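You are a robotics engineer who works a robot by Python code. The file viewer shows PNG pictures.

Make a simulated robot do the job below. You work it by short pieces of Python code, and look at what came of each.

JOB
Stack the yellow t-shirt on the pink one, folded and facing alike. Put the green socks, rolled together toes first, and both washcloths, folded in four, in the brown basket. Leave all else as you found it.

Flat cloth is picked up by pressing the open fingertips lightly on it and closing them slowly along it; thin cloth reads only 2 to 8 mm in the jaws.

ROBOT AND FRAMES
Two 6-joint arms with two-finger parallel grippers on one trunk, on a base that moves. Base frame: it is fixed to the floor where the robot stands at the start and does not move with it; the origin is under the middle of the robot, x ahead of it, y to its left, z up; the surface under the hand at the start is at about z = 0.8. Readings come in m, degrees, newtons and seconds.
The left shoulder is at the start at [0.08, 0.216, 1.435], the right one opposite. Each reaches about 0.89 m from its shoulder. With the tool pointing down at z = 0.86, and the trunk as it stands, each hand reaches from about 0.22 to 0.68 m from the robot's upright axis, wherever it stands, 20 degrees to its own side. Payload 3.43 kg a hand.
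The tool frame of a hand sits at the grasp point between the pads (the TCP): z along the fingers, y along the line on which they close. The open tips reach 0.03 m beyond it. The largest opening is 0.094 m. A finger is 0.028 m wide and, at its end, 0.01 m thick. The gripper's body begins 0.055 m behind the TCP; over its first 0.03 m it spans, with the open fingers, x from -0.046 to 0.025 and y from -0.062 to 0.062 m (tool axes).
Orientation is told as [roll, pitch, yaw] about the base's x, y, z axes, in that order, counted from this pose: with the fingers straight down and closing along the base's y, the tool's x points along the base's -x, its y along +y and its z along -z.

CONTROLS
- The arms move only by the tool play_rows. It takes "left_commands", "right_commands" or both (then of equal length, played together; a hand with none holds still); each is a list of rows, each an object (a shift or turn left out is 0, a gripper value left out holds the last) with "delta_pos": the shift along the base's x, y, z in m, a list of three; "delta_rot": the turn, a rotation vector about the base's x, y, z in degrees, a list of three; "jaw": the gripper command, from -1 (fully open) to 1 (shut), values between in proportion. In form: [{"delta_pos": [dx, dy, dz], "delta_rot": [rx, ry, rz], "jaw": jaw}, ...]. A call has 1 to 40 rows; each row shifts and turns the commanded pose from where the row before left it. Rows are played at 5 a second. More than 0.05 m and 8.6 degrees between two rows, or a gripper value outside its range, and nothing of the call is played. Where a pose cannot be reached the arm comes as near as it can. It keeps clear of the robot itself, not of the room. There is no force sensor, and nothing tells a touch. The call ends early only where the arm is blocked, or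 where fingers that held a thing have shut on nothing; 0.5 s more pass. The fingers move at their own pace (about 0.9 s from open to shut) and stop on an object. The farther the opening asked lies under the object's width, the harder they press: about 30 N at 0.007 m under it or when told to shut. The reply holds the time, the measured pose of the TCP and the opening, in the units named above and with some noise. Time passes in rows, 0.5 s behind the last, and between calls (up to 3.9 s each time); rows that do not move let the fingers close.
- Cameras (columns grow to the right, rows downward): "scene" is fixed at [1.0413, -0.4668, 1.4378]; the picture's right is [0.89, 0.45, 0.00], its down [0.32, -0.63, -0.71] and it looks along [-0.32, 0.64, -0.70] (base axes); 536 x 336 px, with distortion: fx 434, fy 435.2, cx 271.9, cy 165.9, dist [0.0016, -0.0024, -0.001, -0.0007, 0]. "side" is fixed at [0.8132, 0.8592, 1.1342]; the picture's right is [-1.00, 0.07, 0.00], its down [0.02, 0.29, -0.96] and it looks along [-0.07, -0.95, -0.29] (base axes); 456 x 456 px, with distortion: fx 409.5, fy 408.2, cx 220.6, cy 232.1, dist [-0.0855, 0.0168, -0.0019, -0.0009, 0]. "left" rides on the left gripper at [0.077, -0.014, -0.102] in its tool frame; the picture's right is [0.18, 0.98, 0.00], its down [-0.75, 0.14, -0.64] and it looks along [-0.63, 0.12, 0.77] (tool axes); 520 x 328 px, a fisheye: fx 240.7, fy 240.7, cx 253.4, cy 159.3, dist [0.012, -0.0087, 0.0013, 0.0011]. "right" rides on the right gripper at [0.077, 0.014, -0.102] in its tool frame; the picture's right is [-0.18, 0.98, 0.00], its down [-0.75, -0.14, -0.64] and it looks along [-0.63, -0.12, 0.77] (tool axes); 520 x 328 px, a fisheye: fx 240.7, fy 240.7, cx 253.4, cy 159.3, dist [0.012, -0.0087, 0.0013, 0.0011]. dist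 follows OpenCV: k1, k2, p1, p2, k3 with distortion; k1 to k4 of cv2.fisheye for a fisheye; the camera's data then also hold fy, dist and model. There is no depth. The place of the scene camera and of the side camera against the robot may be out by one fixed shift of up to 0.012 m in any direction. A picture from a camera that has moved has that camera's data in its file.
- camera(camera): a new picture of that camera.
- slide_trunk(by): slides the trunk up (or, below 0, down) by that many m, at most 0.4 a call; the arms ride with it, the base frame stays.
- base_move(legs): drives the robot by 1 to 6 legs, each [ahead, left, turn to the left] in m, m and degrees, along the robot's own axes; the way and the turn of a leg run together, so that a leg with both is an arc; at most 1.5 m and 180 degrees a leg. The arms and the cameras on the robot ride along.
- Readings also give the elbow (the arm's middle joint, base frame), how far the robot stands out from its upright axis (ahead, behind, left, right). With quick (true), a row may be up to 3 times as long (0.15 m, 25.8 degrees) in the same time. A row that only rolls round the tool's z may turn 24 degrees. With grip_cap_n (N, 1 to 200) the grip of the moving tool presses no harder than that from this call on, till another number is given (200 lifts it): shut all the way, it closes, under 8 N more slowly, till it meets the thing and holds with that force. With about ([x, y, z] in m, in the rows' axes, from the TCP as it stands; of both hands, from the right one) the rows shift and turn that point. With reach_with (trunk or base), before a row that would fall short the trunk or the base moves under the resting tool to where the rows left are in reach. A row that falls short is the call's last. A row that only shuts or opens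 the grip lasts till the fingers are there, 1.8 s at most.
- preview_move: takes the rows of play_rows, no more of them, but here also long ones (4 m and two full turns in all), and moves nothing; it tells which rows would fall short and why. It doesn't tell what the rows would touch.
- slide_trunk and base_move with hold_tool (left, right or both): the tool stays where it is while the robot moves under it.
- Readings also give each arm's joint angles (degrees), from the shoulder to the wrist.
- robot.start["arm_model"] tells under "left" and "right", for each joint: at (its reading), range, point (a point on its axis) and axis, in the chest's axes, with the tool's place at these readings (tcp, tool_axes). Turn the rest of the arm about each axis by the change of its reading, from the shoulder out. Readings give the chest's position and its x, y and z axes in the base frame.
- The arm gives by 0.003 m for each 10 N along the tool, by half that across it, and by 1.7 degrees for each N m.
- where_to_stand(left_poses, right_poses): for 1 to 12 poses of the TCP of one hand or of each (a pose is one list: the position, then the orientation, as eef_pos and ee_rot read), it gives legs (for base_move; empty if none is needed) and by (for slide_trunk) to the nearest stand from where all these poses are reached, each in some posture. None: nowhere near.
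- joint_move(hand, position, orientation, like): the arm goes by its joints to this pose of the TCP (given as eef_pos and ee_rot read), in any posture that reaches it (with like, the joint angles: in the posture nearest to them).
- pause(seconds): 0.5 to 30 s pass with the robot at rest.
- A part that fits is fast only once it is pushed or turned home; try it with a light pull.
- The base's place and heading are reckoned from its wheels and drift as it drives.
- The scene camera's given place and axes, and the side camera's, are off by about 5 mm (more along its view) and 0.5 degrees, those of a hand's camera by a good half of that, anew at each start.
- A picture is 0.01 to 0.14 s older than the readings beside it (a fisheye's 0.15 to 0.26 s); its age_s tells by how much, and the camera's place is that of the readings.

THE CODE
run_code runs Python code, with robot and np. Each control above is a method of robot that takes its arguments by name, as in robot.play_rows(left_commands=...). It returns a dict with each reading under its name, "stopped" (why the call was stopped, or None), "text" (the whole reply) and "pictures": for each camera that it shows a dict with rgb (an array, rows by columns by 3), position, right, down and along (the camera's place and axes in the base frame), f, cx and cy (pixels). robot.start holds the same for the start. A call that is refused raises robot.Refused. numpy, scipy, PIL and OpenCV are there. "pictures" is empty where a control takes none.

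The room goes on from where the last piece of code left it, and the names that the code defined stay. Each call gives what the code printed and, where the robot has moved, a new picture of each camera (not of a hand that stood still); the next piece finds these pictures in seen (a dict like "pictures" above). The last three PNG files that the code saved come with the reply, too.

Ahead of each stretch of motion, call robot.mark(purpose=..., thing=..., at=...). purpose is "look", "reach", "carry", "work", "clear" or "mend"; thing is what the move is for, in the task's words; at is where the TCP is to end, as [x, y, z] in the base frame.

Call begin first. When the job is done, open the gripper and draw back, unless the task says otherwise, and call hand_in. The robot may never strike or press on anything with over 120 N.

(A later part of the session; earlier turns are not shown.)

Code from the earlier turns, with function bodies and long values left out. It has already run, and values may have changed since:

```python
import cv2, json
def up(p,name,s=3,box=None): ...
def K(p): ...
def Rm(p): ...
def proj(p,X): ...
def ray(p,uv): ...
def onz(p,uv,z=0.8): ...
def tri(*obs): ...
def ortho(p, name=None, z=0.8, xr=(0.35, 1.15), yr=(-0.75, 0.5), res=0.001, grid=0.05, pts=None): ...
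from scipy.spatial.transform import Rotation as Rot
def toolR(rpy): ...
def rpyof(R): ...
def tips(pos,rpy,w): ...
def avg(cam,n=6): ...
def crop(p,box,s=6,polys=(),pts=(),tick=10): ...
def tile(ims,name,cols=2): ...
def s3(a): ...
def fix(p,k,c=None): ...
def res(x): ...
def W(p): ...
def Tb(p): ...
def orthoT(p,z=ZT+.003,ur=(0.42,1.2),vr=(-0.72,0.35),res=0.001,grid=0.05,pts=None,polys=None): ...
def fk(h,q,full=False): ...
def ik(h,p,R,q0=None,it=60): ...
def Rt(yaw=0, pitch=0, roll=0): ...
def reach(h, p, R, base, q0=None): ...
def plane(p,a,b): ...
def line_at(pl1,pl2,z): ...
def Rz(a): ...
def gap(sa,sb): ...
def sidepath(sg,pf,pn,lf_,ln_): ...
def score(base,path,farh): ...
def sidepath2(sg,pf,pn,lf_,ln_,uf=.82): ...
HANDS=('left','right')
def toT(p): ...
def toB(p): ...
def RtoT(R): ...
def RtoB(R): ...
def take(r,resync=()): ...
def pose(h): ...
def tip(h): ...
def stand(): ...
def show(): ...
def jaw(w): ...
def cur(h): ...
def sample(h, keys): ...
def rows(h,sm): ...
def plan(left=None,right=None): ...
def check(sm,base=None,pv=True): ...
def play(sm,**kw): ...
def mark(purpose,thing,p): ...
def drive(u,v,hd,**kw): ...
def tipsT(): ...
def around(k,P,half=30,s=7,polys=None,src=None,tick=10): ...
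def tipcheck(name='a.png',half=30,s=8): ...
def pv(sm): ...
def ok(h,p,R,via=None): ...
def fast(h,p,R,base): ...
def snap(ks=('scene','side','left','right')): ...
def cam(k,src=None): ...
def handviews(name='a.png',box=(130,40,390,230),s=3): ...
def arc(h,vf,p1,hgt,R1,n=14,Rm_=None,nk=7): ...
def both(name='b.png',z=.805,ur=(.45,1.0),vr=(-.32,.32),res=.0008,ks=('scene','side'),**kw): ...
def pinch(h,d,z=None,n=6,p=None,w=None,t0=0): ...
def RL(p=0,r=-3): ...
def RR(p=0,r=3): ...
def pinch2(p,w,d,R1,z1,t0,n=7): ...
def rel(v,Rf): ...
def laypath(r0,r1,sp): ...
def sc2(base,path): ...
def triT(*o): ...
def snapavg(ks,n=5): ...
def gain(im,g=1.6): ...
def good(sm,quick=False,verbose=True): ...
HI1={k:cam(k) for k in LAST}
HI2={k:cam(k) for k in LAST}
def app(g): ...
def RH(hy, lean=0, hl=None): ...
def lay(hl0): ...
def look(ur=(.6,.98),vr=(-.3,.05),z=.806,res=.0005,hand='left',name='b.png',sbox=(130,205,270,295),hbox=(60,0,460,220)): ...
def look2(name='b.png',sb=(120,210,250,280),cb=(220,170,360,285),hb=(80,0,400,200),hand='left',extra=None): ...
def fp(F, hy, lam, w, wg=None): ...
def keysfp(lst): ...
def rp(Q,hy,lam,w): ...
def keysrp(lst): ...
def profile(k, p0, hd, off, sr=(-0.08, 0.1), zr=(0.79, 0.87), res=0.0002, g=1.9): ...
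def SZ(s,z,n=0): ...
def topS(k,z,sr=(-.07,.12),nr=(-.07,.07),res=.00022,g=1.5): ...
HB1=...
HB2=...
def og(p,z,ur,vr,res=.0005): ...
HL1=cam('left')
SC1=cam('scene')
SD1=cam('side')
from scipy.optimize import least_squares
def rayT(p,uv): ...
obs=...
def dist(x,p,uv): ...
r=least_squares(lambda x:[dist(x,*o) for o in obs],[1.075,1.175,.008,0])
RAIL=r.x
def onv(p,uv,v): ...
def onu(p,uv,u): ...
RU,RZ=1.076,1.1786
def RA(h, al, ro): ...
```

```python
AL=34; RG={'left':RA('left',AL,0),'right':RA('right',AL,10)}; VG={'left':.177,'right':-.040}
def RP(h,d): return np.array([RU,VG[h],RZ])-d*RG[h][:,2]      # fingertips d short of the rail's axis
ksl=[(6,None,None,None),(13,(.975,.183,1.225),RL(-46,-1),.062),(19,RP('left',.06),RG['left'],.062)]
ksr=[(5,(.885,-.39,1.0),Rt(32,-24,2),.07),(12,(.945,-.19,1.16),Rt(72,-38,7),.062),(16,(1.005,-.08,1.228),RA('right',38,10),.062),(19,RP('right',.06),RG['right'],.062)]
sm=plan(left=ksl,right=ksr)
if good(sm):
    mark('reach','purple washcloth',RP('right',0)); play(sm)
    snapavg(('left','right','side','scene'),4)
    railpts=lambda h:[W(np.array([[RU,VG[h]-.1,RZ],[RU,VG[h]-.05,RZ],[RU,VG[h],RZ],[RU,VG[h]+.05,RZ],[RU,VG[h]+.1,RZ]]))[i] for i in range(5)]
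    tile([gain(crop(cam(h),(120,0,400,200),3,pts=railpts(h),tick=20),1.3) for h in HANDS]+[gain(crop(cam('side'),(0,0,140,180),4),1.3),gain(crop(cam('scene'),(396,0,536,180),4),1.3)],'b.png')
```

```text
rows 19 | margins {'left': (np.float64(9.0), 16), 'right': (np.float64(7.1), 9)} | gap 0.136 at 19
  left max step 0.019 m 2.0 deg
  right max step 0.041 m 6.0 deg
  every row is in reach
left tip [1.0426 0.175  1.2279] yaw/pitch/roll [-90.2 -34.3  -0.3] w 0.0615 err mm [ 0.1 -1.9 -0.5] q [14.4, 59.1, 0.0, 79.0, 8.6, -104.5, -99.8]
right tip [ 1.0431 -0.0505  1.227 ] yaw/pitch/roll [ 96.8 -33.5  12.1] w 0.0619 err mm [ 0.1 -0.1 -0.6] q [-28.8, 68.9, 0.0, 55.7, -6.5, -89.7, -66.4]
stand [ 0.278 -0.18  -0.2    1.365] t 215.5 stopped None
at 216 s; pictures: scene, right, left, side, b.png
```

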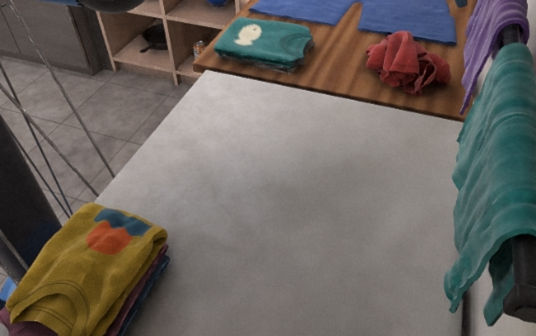

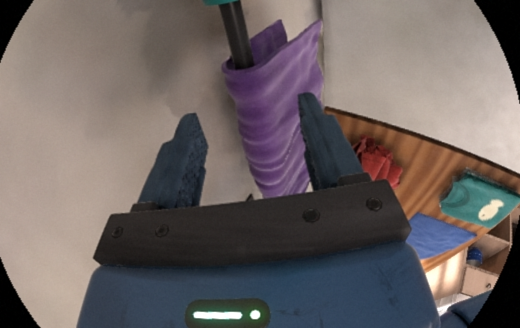

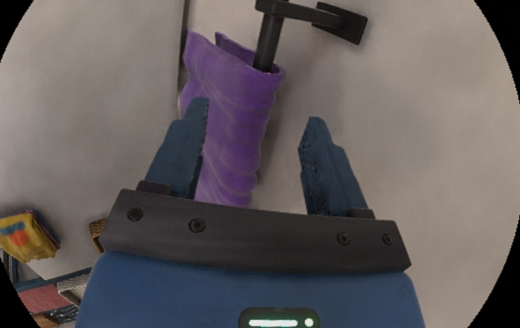

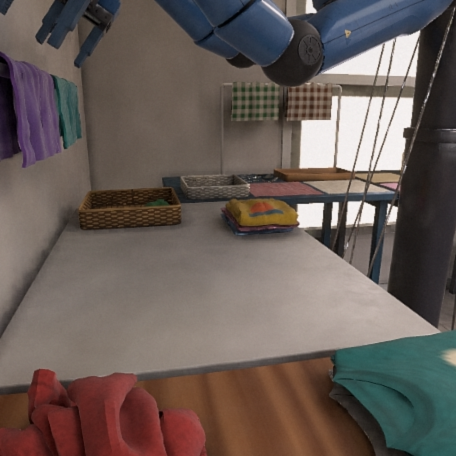

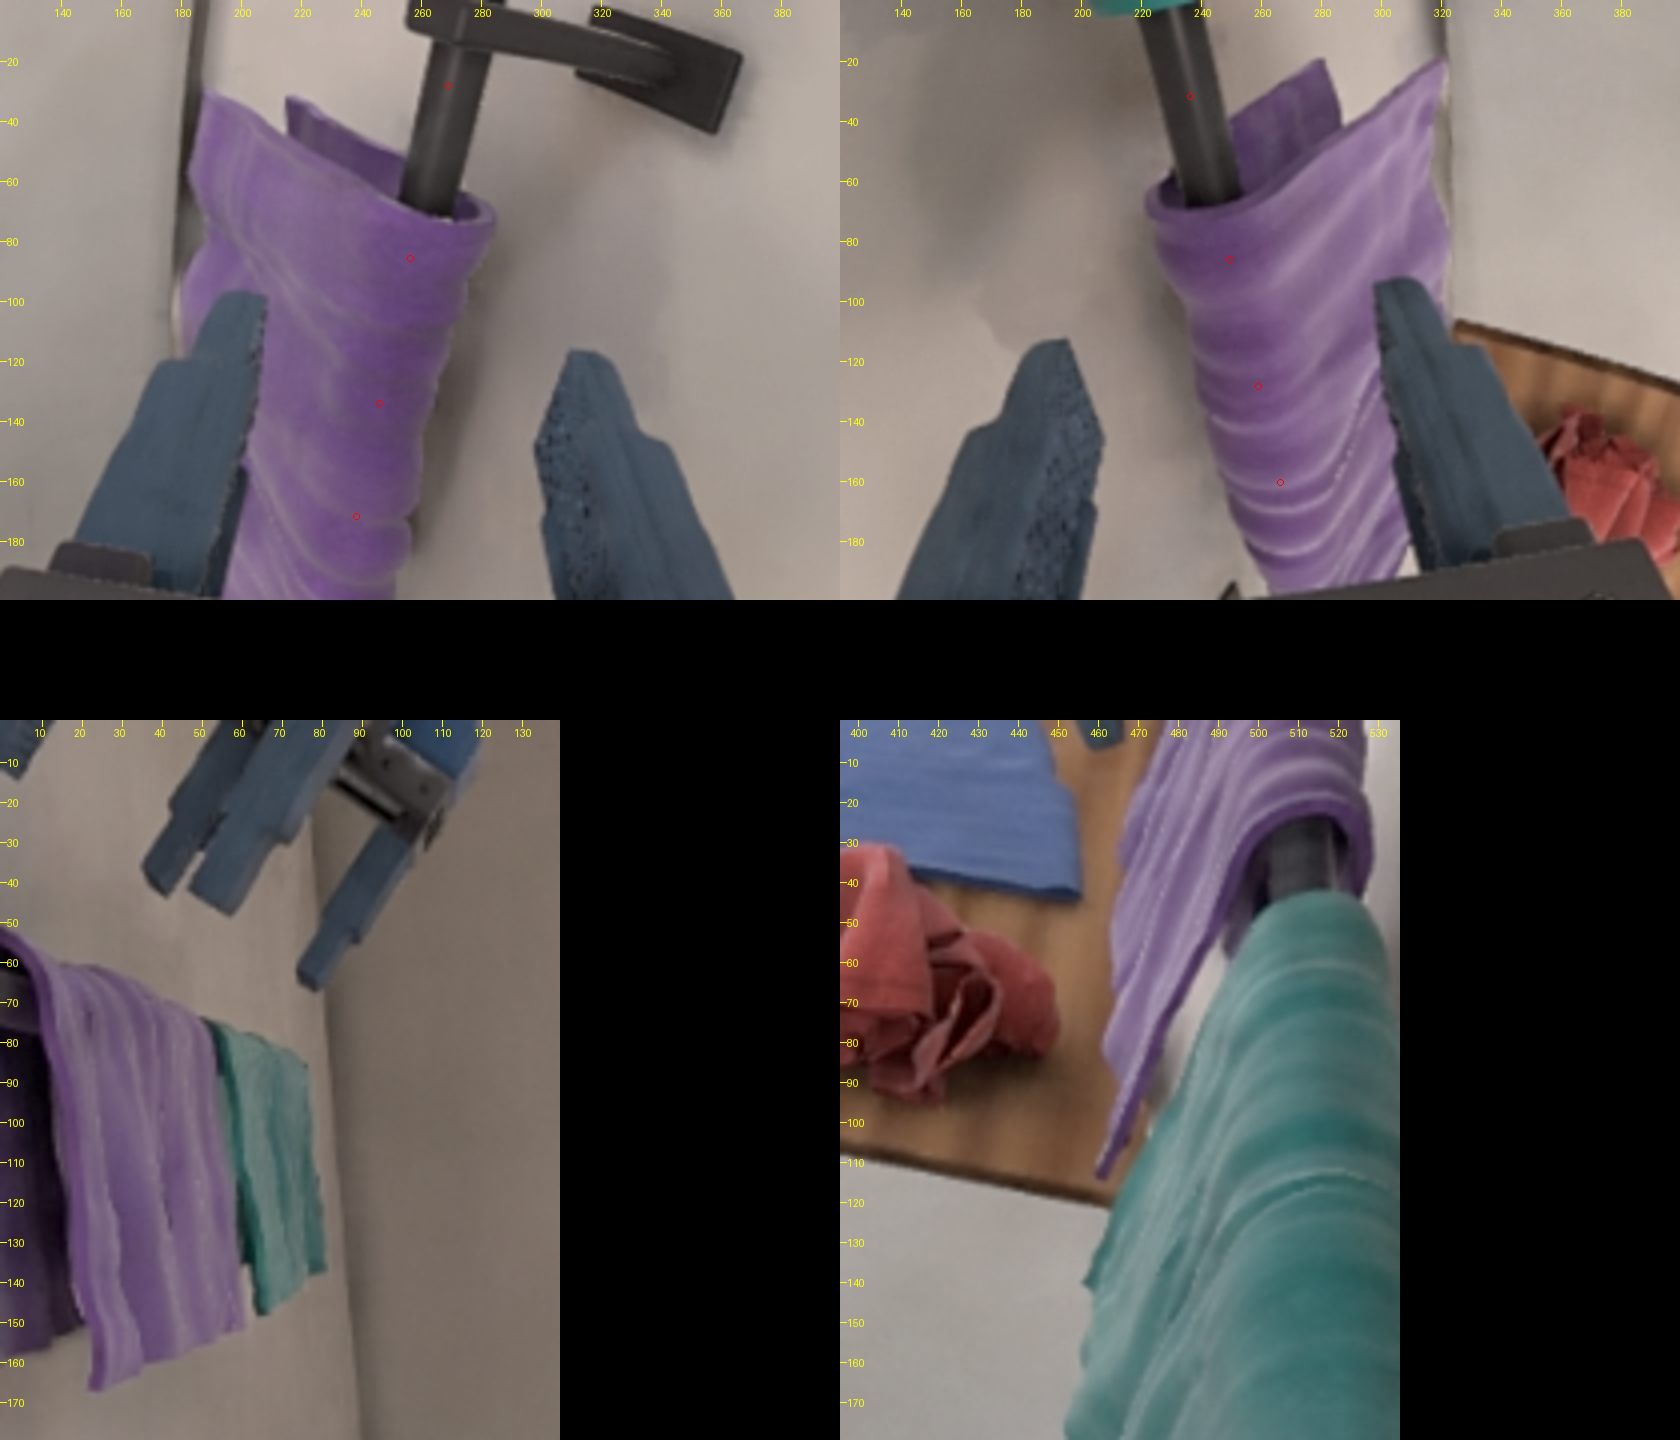

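```python
HL2,HR2=cam('left'),cam('right')
print(triT((HL2,(188,30)),(HL1,(260,44)),(SD1,(23,167))),triT((HL2,(215.5,32)),(HL1,(277.5,46))))
print(triT((HR2,(321,19)),(SC1,(460.5,113.5)),(SD1,(60.5,151.5))),triT((HR2,(280,19.5)),(HI1['right'],(410,190)),(HI2['right'],(494,123))))
print('ends',onu(HL2,(280,72),1.073).round(3),onu(HR2,(226,70),1.073).round(3))
K={h:[(5,RP(h,-.005),RG[h],.060),(9,None,None,.024),(11,None,None,.016),(12,None,None,.016)] for h in HANDS}
sm=plan(**K)
if good(sm):
    play(sm,grip_cap_n=8)
    snapavg(('left','right','side','scene'),3)
    tile([gain(crop(cam(h),(120,0,400,200),3,tick=20),1.3) for h in HANDS]+[gain(crop(cam('side'),(0,0,140,180),4),1.3),gain(crop(cam('scene'),(396,0,536,180),4),1.3)],'b.png')
```

```text
(array([1.059, 0.198, 1.058]), [0.0009, 0.0006, 0.0004]) (array([1.09 , 0.197, 1.067]), [0.0001, 0.0001])
(array([ 1.056, -0.058,  1.053]), [0.0016, 0.0017, 0.0013]) (array([ 1.098, -0.062,  1.072]), [0.0008, 0.0013, 0.0015])
ends [1.073 0.201 1.205] [ 1.073 -0.071  1.203]
rows 12 | margins {'left': (np.float64(13.7), 1), 'right': (np.float64(6.2), 5)} | gap 0.124 at 5
  left max step 0.020 m 0.0 deg
  right max step 0.020 m 0.0 deg
  every row is in reach
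left tip [1.0794 0.1754 1.1743] yaw/pitch/roll [-90.2 -34.4  -0.4] w 0.0224 err mm [ 0.5 -1.4 -0.2] q [13.6, 58.7, 0.0, 68.1, 8.0, -93.1, -100.8]
right tip [ 1.0791 -0.0386  1.1742] yaw/pitch/roll [ 96.8 -33.3  12. ] w 0.0221 err mm [ 0.4  0.5 -0.3] q [-28.2, 74.2, 0.0, 34.1, -6.3, -73.7, -65.2]
stand [ 0.278 -0.18  -0.2    1.365] t 220.9 stopped None
at 221 s; pictures: scene, right, left, side, b.png
```

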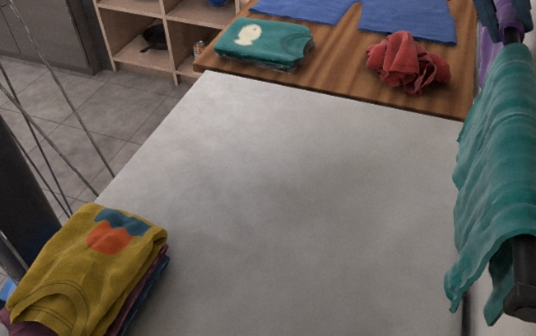

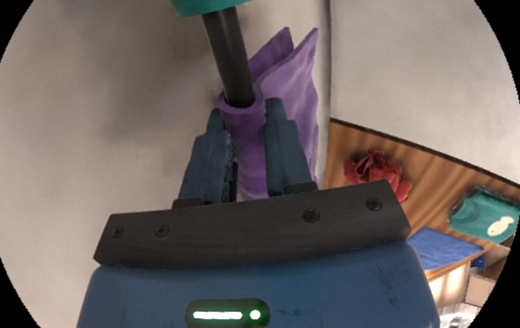

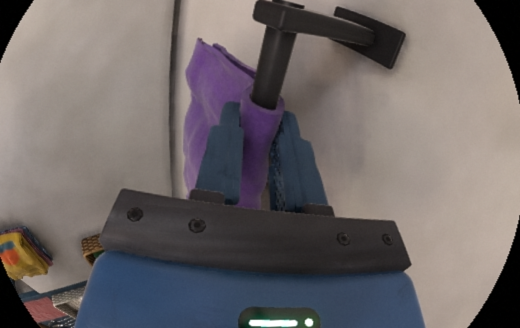

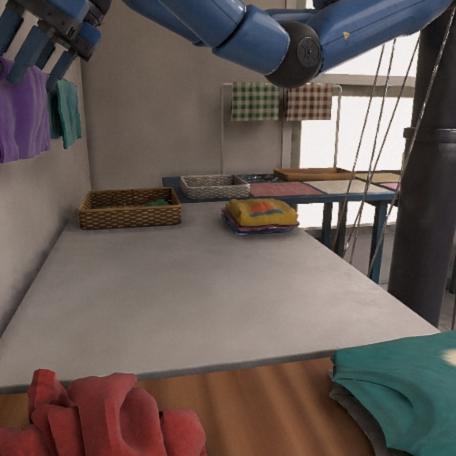

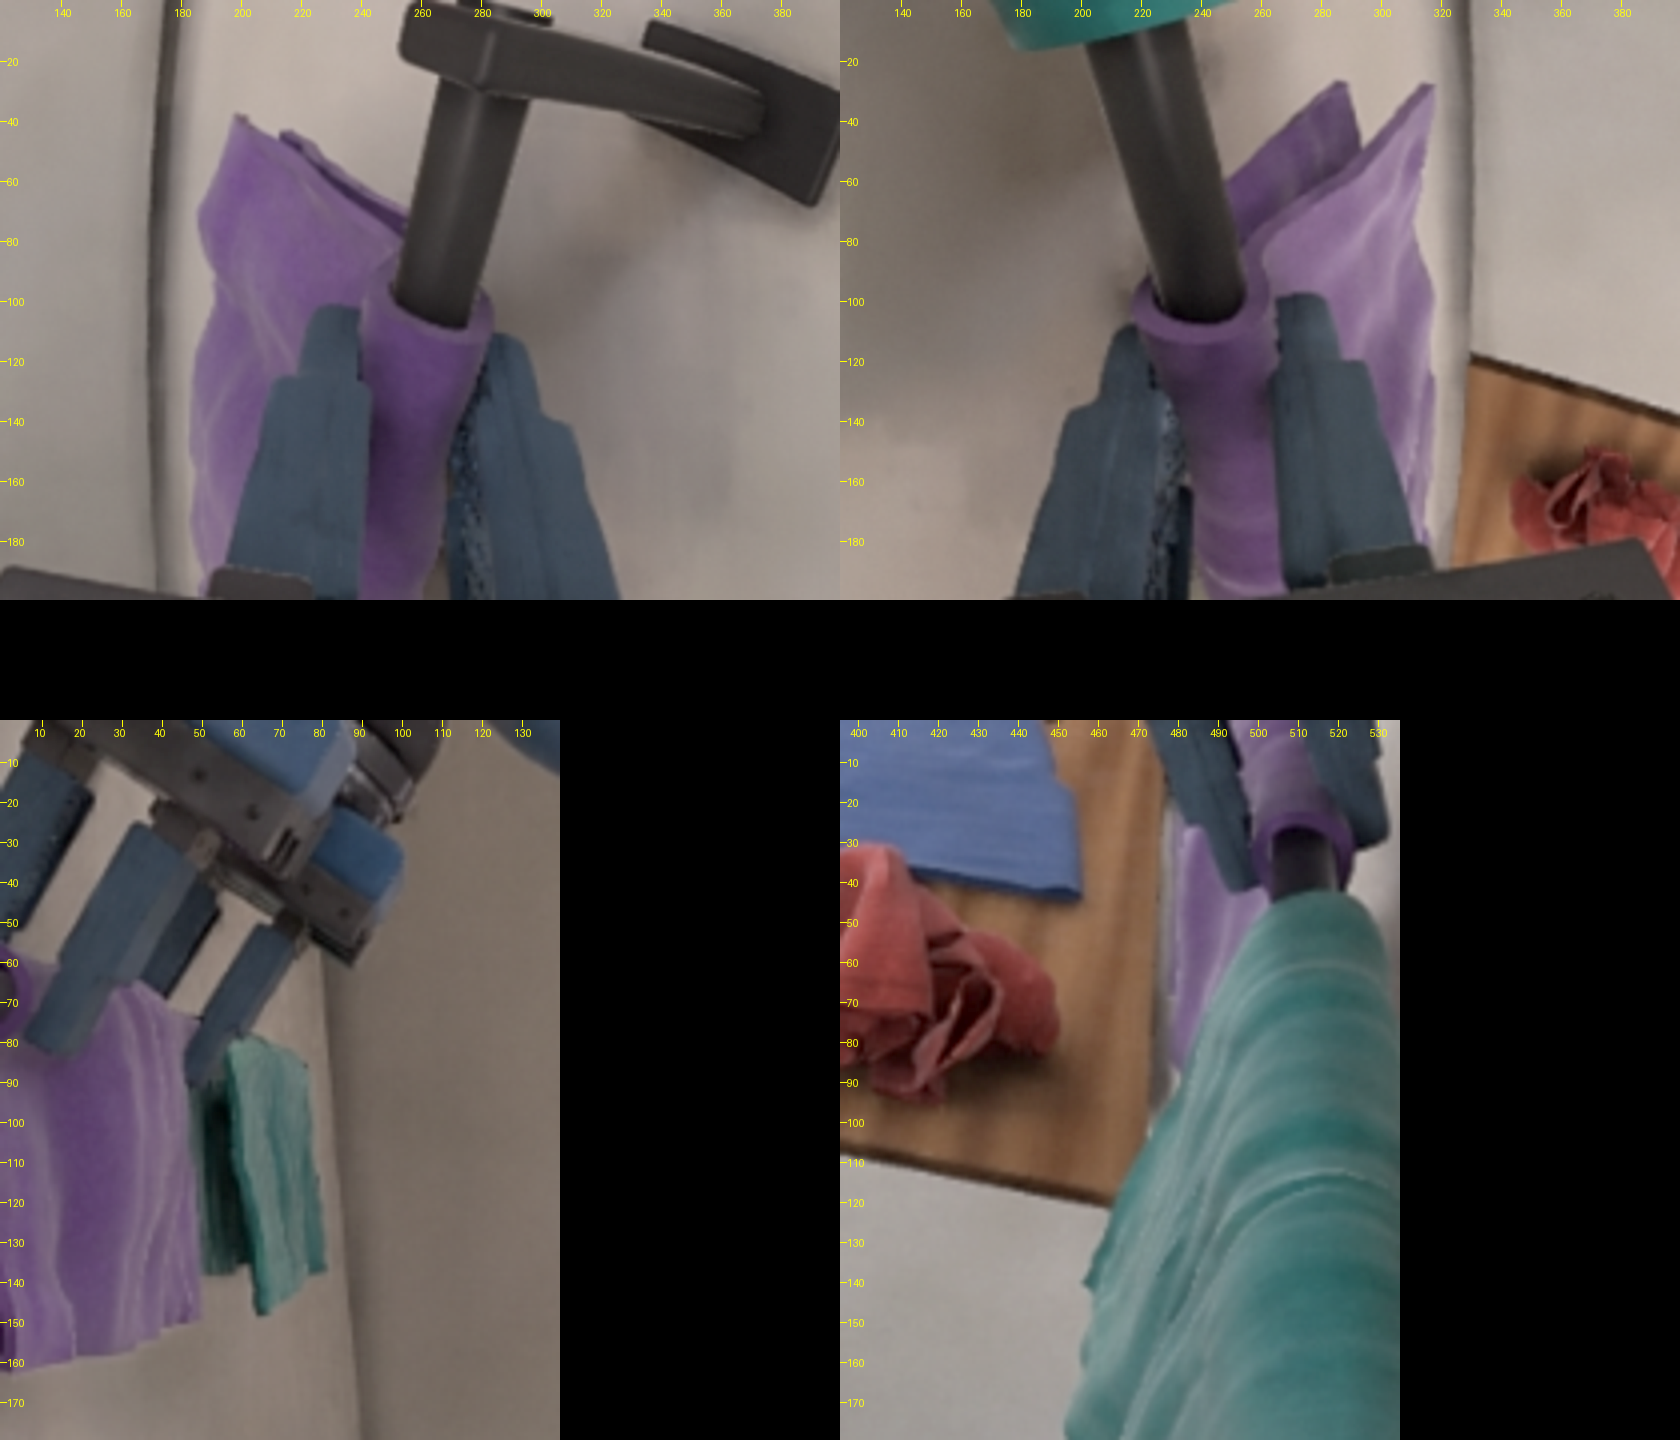

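```python
K={h:[(1,RP(h,-.004),RG[h],0),(5,RP(h,.005),None,0),(10,RP(h,.014),None,0),(13,RP(h,.028),None,0)] for h in HANDS}
sm=plan(**K)
if good(sm):
    mark('reach','purple washcloth',RP('right',.028)); play(sm,grip_cap_n=10)
    snapavg(('left','right','side','scene'),3)
    tile([gain(crop(cam(h),(120,0,400,200),3,tick=20),1.3) for h in HANDS]+[gain(crop(cam('side'),(0,0,140,180),4),1.3),gain(crop(cam('scene'),(396,0,536,180),4),1.3)],'b.png')
```

```text
rows 13 | margins {'left': (np.float64(15.8), 13), 'right': (np.float64(6.4), 1)} | gap 0.125 at 1
  left max step 0.006 m 0.0 deg
  right max step 0.006 m 0.0 deg
  every row is in reach
left tip [1.06   0.1755 1.201 ] yaw/pitch/roll [-89.9 -34.   -0.1] w 0.0116 err mm [-0.3 -1.5 -0.8] q [13.9, 58.7, 0.0, 73.8, 7.8, -99.2, -100.1]
right tip [ 1.0609 -0.0445  1.2009] yaw/pitch/roll [ 96.6 -33.3  12. ] w 0.0065 err mm [ 0.3  0.4 -0.6] q [-28.5, 70.7, 0.0, 46.5, -6.3, -82.6, -65.8]
stand [ 0.277 -0.18  -0.2    1.365] t 224.0 stopped None
at 224 s; pictures: scene, right, left, side, b.png
```

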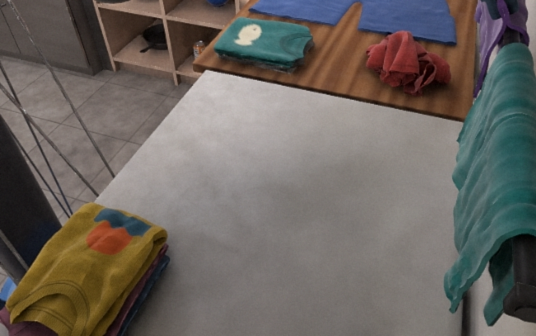

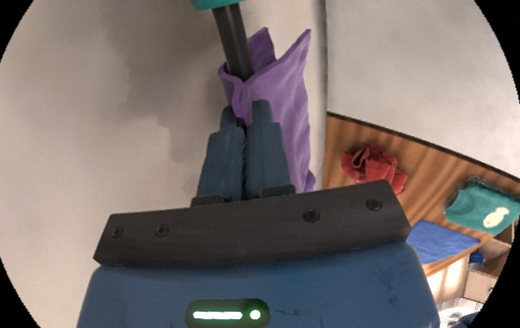

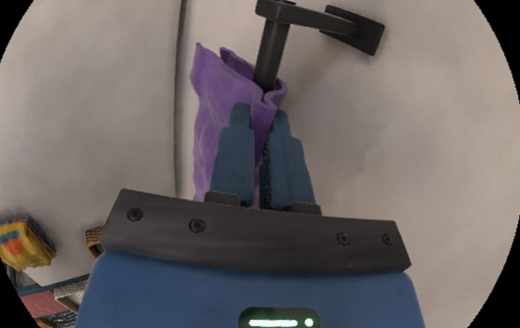

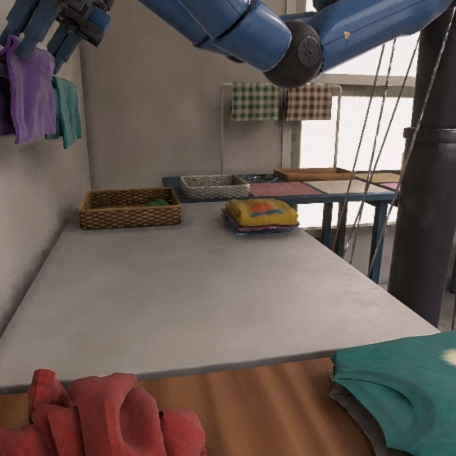

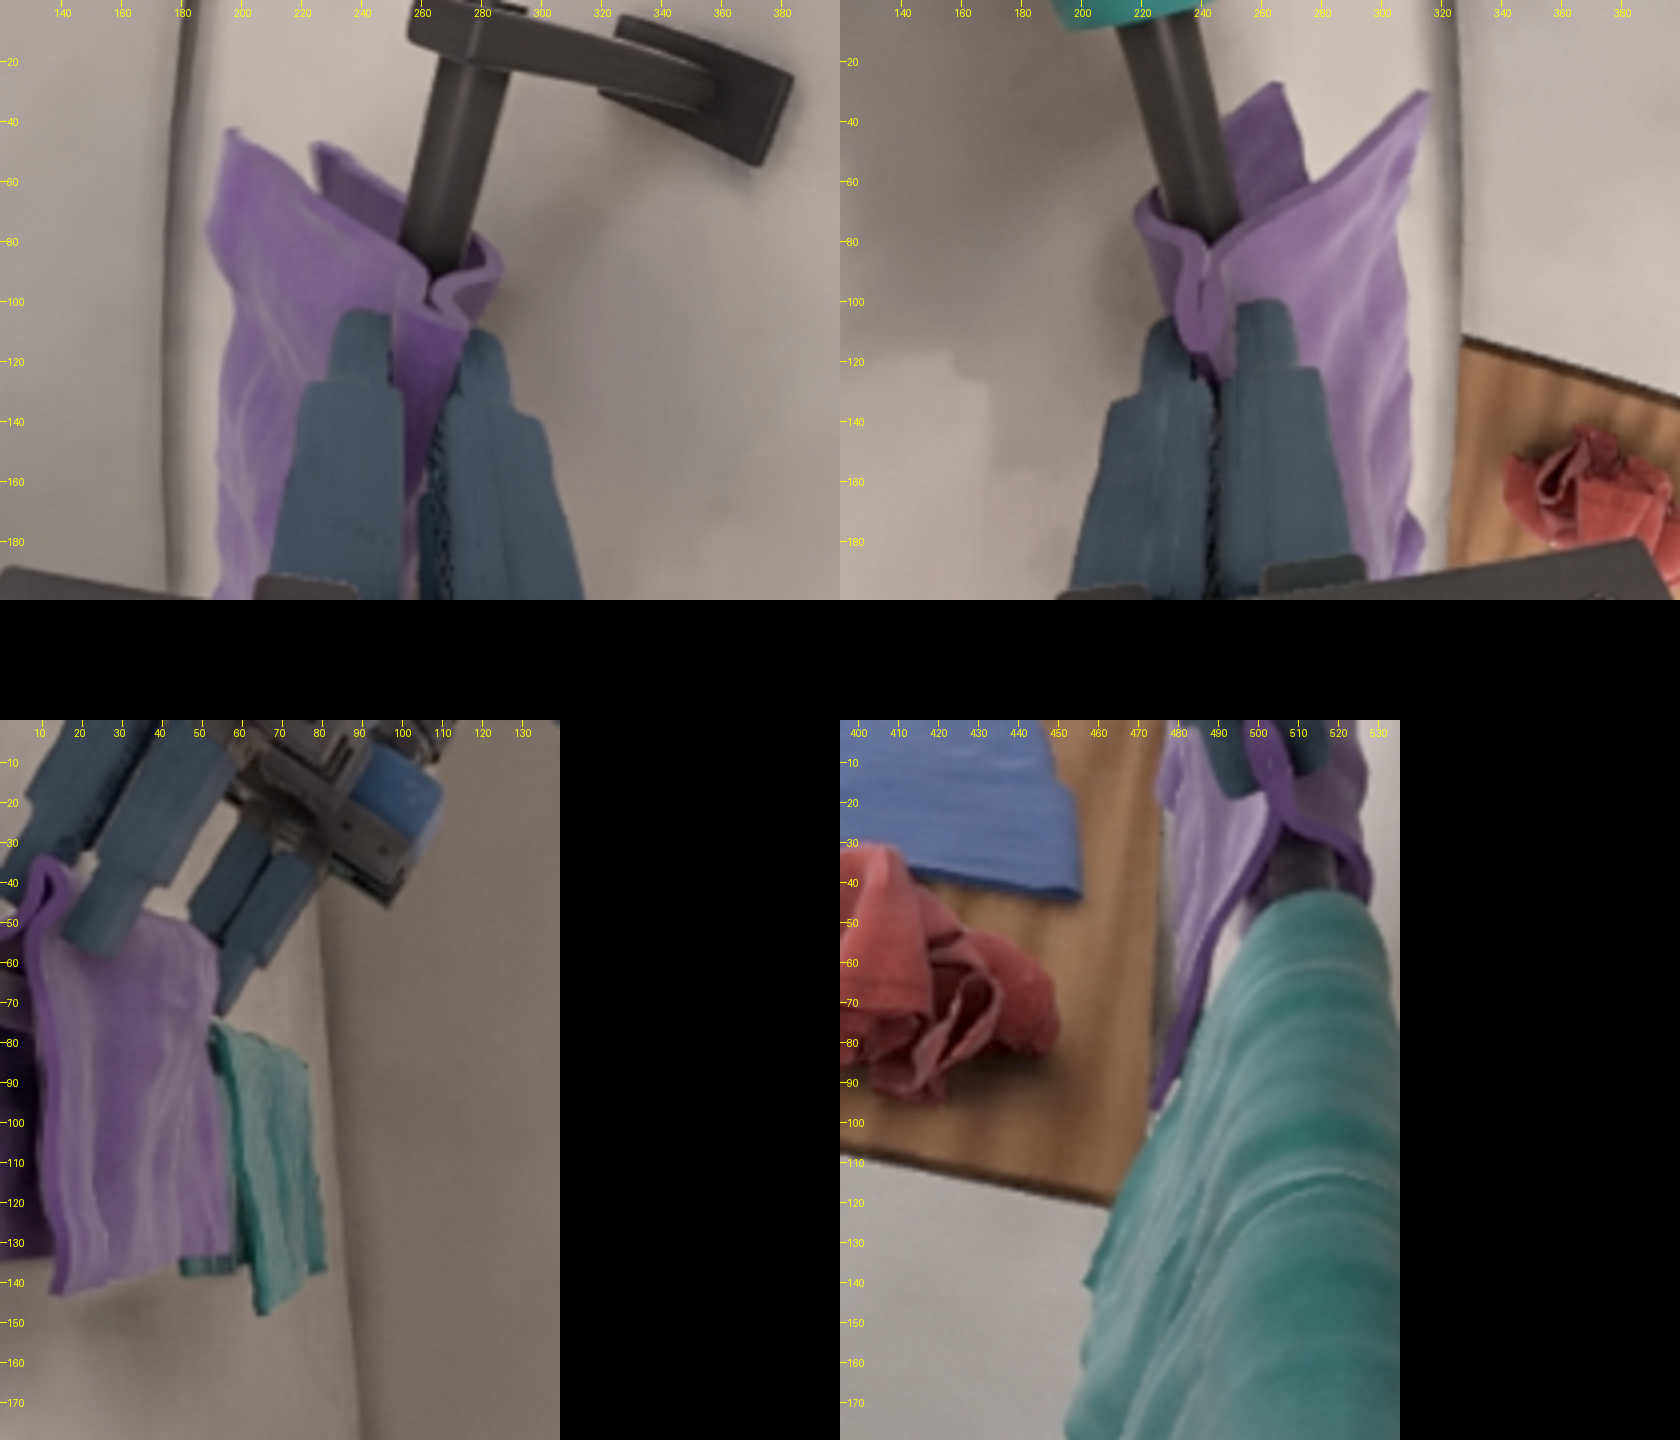

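```python
def two(lst):
    # (row,u,vc,z,half spacing,tilt,inward lean left,inward lean right,opening)
    return dict(left=[(t,(u,vc+hs,z),RA('left',al,rl),w) for t,u,vc,z,hs,al,rl,rr,w in lst],right=[(t,(u,vc-hs,z),RA('right',al,rr),w) for t,u,vc,z,hs,al,rl,rr,w in lst])
K=two([(1,1.059,.066,1.204,.110,34,0,10,0),(5,1.042,.066,1.262,.112,41,0,10,0),(9,1.005,.062,1.305,.114,52,0,9,0),(12,.96,.05,1.28,.115,58,0,8,0),(19,.895,-.015,1.08,.116,44,0,4,0),(25,.868,-.06,.945,.116,24,0,0,0)])
sm=plan(**K)
if good(sm):
    mark('carry','purple washcloth',(.73,-.176,.815)); play(sm,grip_cap_n=200)
    snapavg(('left','right','side','scene'),3)
    tile([gain(crop(cam('side'),(100,120,300,290),4),1.3),gain(crop(cam('scene'),(200,50,440,260),3,tick=20),1.3)]+[gain(crop(cam(h),(120,0,400,200),3,tick=20),1.3) for h in HANDS],'b.png')
```

```text
rows 25 | margins {'left': (np.float64(11.3), 14), 'right': (np.float64(15.3), 1)} | gap 0.122 at 25
  left max step 0.036 m 3.3 deg
  right max step 0.036 m 3.4 deg
  every row is in reach
left tip [0.8672 0.0535 0.945 ] yaw/pitch/roll [-90.1 -24.3  -0.3] w 0.0054 err mm [-0.9 -2.3 -0.1] q [2.8, 14.1, 0.0, 107.9, 1.4, -97.7, -92.2]
right tip [ 0.8679 -0.1749  0.944 ] yaw/pitch/roll [ 90.4 -24.3   0.3] w 0.0065 err mm [-0.3  1.  -1.1] q [-28.1, 22.1, 0.0, 95.7, -11.0, -95.7, -65.6]
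stand [ 0.278 -0.18  -0.2    1.365] t 231.0 stopped None
at 231 s; pictures: scene, right, left, side, b.png
```

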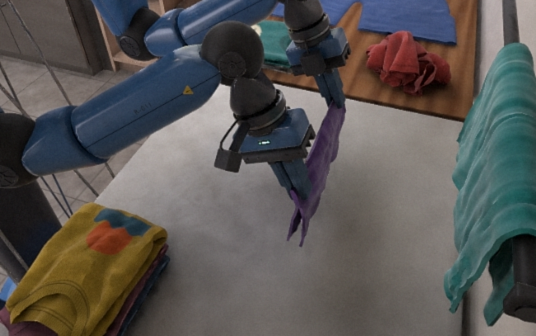

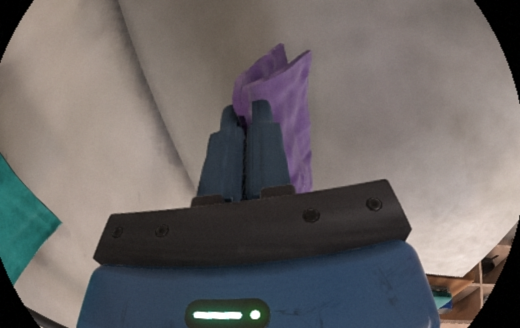

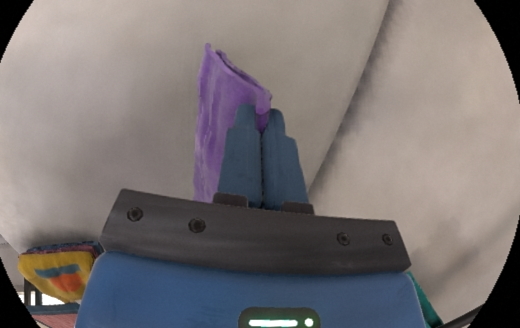

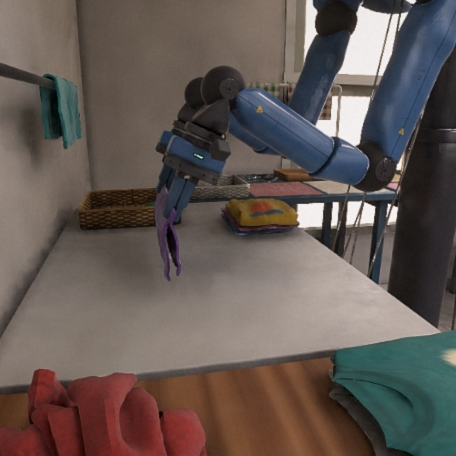

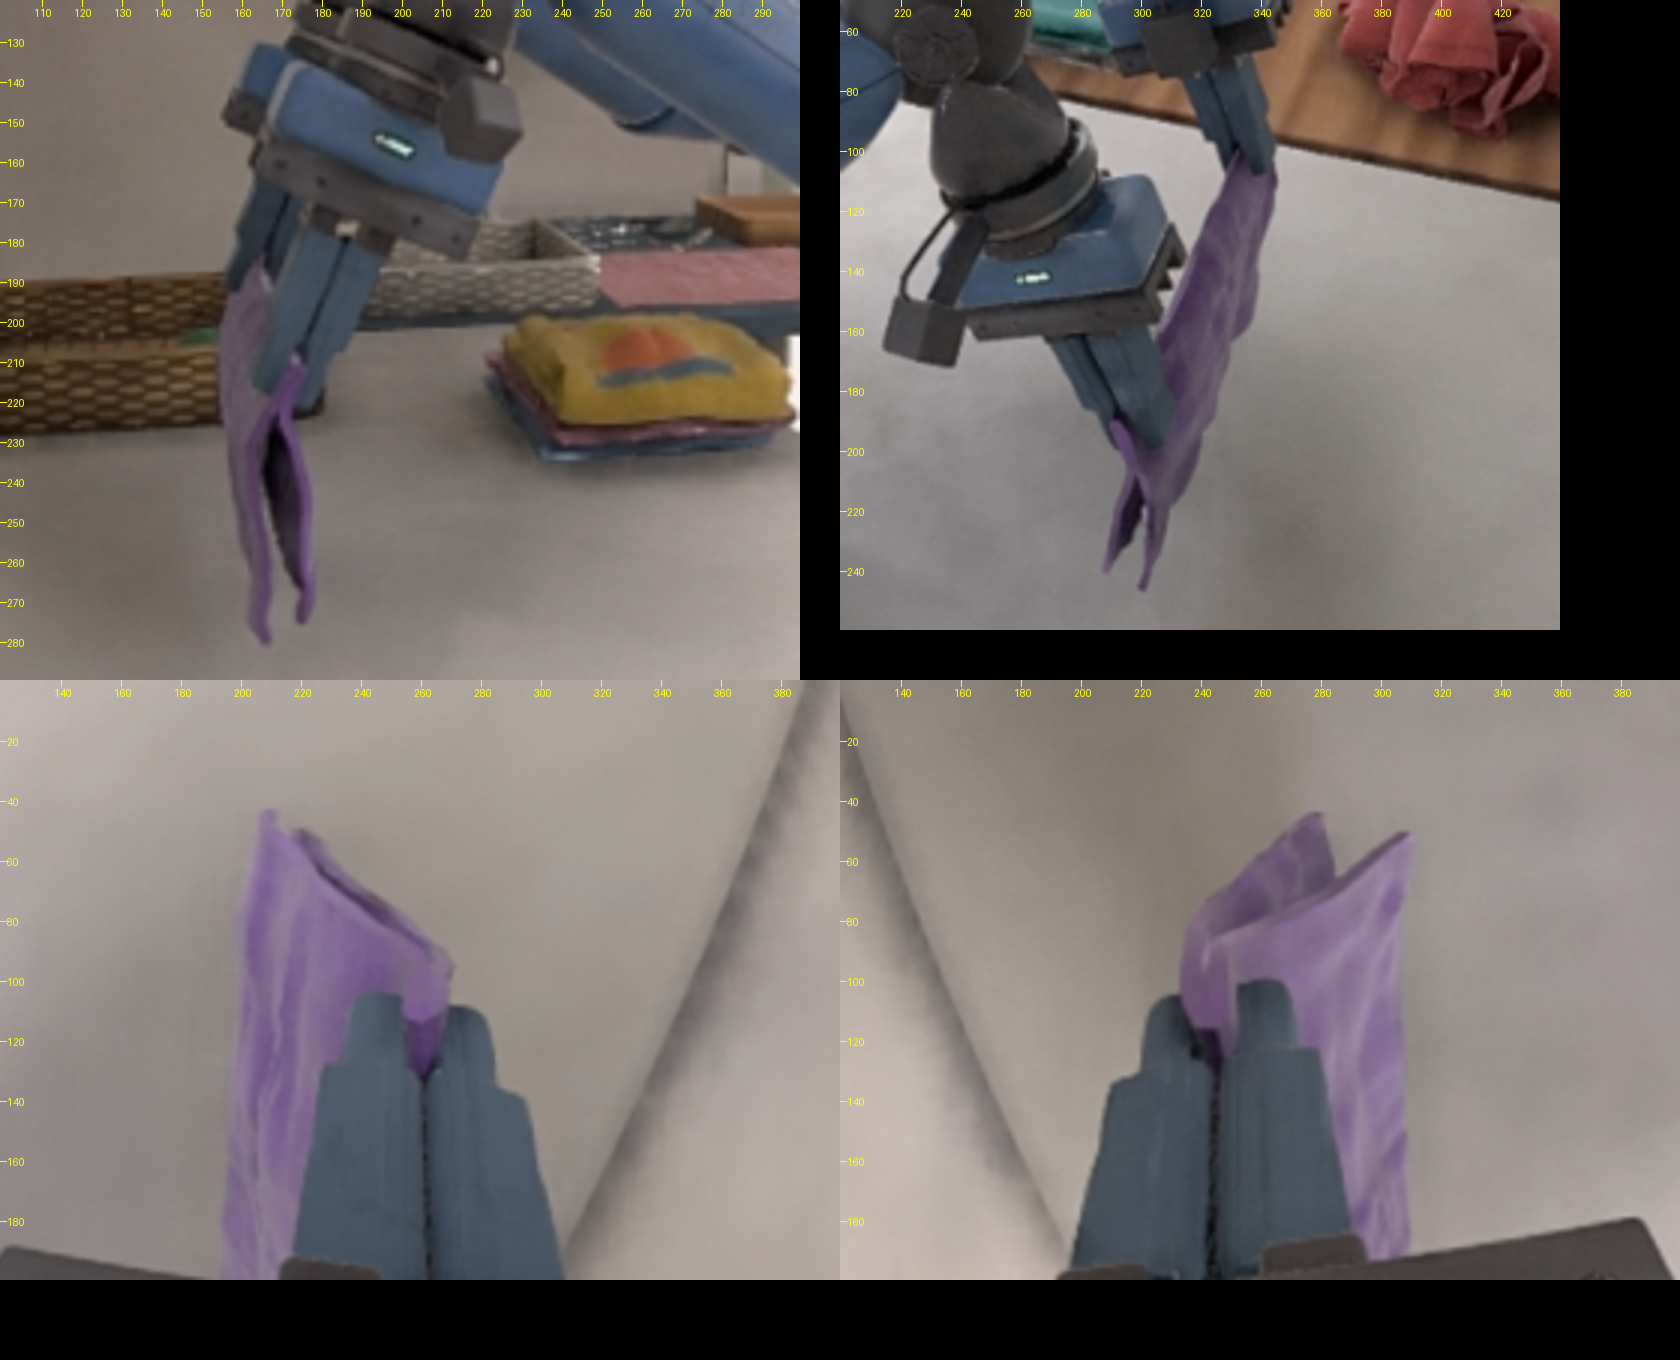

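```python
print('front-left',triT((cam('side'),(175,275)),(cam('left'),(208.5,43))),'back-left',triT((cam('side'),(166,280)),(cam('left'),(219,50))))
print('front-right',triT((cam('scene'),(288,240)),(cam('right'),(309,50))),'back-right',triT((cam('scene'),(300,246)),(cam('right'),(279,44))))
print('pinch top',triT((cam('side'),(174.5,208)),(cam('left'),(261,112))),triT((cam('scene'),(291,190)),(cam('right'),(243,115))))
```

```text
Traceback (most recent call last):
  File "code94", line 1, in <module>
    print('front-left',triT((cam('side'),(175,275)),(cam('left'),(208.5,43))),'back-left',triT((cam('side'),(166,280)),(cam('left'),(219,50))))
                       ~~~~^^^^^^^^^^^^^^^^^^^^^^^^^^^^^^^^^^^^^^^^^^^^^^^^^^
  File "code38", line 3, in triT
    def triT(*o): X,e=tri(*o); return Tb(X).round(3),e
                      ~~~^^^^
  File "code2", line 35, in tri
    v=ray(p,uv); M=np.eye(3)-np.outer(v,v); A+=M; b+=M@np.array(p['position'])
  File "code2", line 28, in ray
    u=cv2.undistortPoints(np.array([[uv]],float),K(p),d)[0,0]; c=np.array([u[0],u[1],1.])
                                                 ~^^^
TypeError: 'dict' object is not callable
at 231 s; pictures: none, as the robot has not moved
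```

```python
def K(p): return np.array([[p['f'],0,p['cx']],[0,p.get('fy',p['f']),p['cy']],[0,0,1.]])
print('check',triT((HL1,(222.5,183)),(SC1,(460.5,113.5)),(SD1,(60.5,151.5))))
print('front-left',triT((cam('side'),(175,275)),(cam('left'),(208.5,43))),'back-left',triT((cam('side'),(166,280)),(cam('left'),(219,50))))
print('front-right',triT((cam('scene'),(288,240)),(cam('right'),(309,50))),'back-right',triT((cam('scene'),(300,246)),(cam('right'),(279,44))))
print('pinch top',triT((cam('side'),(174.5,208)),(cam('left'),(261,112))),triT((cam('scene'),(291,190)),(cam('right'),(243,115))))
```

```text
check (array([ 1.056, -0.055,  1.053]), [0.0004, 0.0003, 0.0004])
front-left (array([0.861, 0.078, 0.843]), [0.001, 0.001]) back-left (array([0.877, 0.067, 0.83 ]), [0.0012, 0.0012])
front-right (array([ 0.852, -0.188,  0.836]), [0.001, 0.001]) back-right (array([ 0.877, -0.198,  0.846]), [0.0003, 0.0003])
pinch top (array([0.857, 0.075, 0.964]), [0.0011, 0.0011]) (array([ 0.856, -0.194,  0.967]), [0.0001, 0.0001])
at 231 s; pictures: none, as the robot has not moved
```

```python
def FC(u,z,lam,w): a=np.radians(lam); return u+(.01+w/2)*np.cos(a),z+(.01+w/2)*np.sin(a)
def laydown(u0,vc,hs,t0=0):
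    L=[(t0+2,u0-.006,vc,.915,hs,25,0,0,0),(t0+5,u0-.04,vc,.882,hs,30,0,0,0),(t0+9,u0-.095,vc,.838,hs,38,0,0,0)]
    a,b=FC(u0-.143,.8035,43,.006); L.append((t0+13,a,vc,b,hs,43,0,0,0))
    return L
def letgo(u0,vc,hs,t0):
    L=[]
    for t,du,z,lam,w in[(2,-.144,.803,43,.024),(5,-.180,.803,42,.026),(7,-.196,.815,36,.034)]:
        a,b=FC(u0+du,z,lam,w); L.append((t0+t,a,vc,b,hs,lam,0,0,w))
    return L
L=laydown(.868,-.048,.116); KK=two(L+letgo(.868,-.048,.116,13))
KK['left']+=[(24,(.715,.11,.90),RA('left',36,0),.045),(29,(.78,.16,.99),RA('left',44,0),.055)]
KK['right']+=[(24,(.715,-.145,.885),Rt(66,-22,3),.05),(30,(.775,-.065,.915),Rt(18,-9,2),.05),(33,(.79,-.05,.895),Rt(0,-5,0),.05)]
sm=plan(**KK)
if good(sm):
    mark('work','purple washcloth',KK['right'][3][1]); play({h:sm[h][:13] for h in sm})
    snapavg(('side','scene'),3); both('b.png',z=.808,ur=(.62,.95),vr=(-.25,.15),res=.0005)
```

```text
rows 33 | margins {'left': (np.float64(15.4), 27), 'right': (np.float64(6.3), 18)} | gap 0.104 at 32
  left max step 0.026 m 3.0 deg
  right max step 0.022 m 8.2 deg
  every row is in reach
left tip [0.734  0.0657 0.8135] yaw/pitch/roll [-89.9 -42.9  -0.2] w 0.0054 err mm [-0.5 -2.2  1.2] q [8.2, -21.7, 0.0, 113.2, 7.5, -49.1, -100.6]
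right tip [ 0.7345 -0.1626  0.813 ] yaw/pitch/roll [ 90.3 -42.9   0.3] w 0.0065 err mm [-0.   1.3  0.7] q [-46.9, -6.0, 0.0, 99.8, -33.0, -65.2, -37.0]
stand [ 0.277 -0.18  -0.2    1.365] t 235.7 stopped None
at 236 s; pictures: scene, right, left, side, b.png
```

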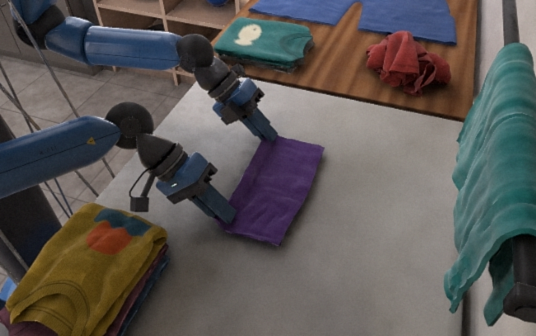

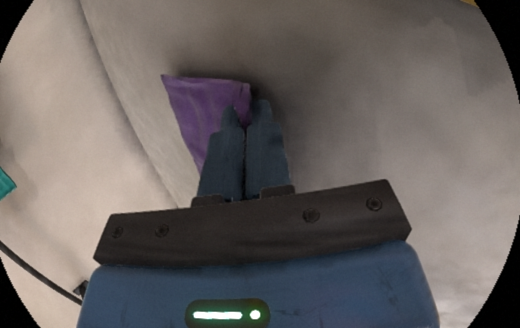

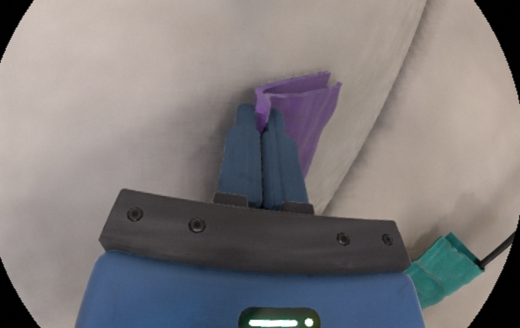

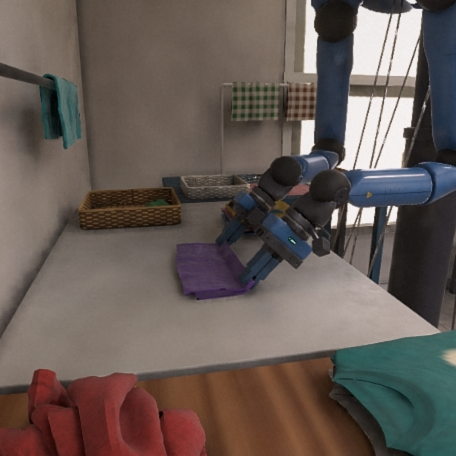

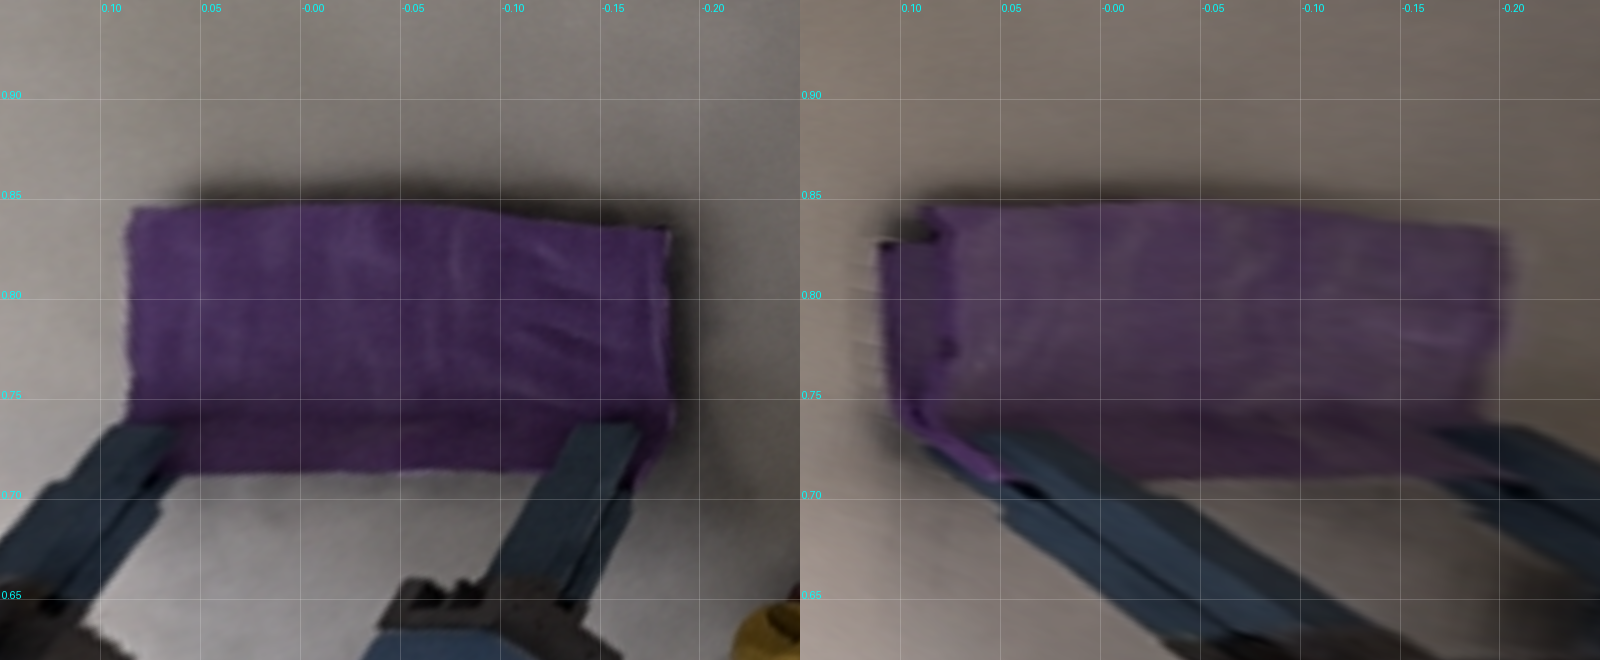

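```python
def letgo(u0,vc,hs,t0):
    L=[]
    for t,du,z,lam,w in[(2,-.144,.8052,43,.024),(5,-.180,.8052,42,.026),(7,-.196,.816,36,.034)]:
        a,b=FC(u0+du,z,lam,w); L.append((t0+t,a,vc,b,hs,lam,0,0,w))
    return L
KK=two(letgo(.868,-.048,.116,0))
KK['left']+=[(11,(.715,.11,.90),RA('left',36,0),.045),(17,(.79,.16,1.0),RA('left',45,0),.055)]
KK['right']+=[(11,(.715,-.145,.885),Rt(66,-22,3),.05),(18,(.768,-.065,.912),Rt(18,-9,2),.05),(21,(.78,-.05,.89),Rt(0,-4,0),.05)]
sm=plan(**KK)
if good(sm):
    mark('clear','purple washcloth',KK['right'][2][1]); play({h:sm[h][:7] for h in sm})
    mark('reach','purple washcloth',(.78,-.05,.803)); play({h:sm[h][7:] for h in sm})
    snapavg(('side','scene','right','left'),3); both('b.png',z=.808,ur=(.62,.95),vr=(-.25,.15),res=.0005,ks=('scene','side','right','left'))
```

```text
rows 21 | margins {'left': (np.float64(15.3), 14), 'right': (np.float64(6.4), 5)} | gap 0.104 at 20
  left max step 0.025 m 3.0 deg
  right max step 0.019 m 7.3 deg
  every row is in reach
left tip [0.6932 0.0663 0.8315] yaw/pitch/roll [-89.9 -36.1  -0.2] w 0.0343 err mm [-0.7 -1.6 -0.4] q [9.2, -25.0, 0.0, 121.7, 6.3, -61.1, -100.2]
right tip [ 0.6942 -0.1636  0.8314] yaw/pitch/roll [ 90.4 -35.7  -0.2] w 0.0343 err mm [ 0.4  0.5 -0.3] q [-49.4, -7.7, 0.0, 108.2, -27.1, -76.9, -40.5]
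stand [ 0.277 -0.18  -0.2    1.365] t 237.5 stopped None
left tip [0.7893 0.1588 0.9998] yaw/pitch/roll [-89.7 -44.9   0.2] w 0.0551 err mm [-0.6 -1.3 -0.1] q [24.8, -2.8, 0.0, 130.5, 17.1, -85.7, -109.2]
right tip [ 0.7799 -0.0497  0.8894] yaw/pitch/roll [ 0.  -3.9  0.2] w 0.0503 err mm [-0.   0.2 -0.6] q [-40.4, 31.0, 0.0, 74.7, -2.5, -102.6, 39.6]
stand [ 0.277 -0.18  -0.2    1.365] t 240.9 stopped None
at 241 s; pictures: scene, right, left, side, b.png
```

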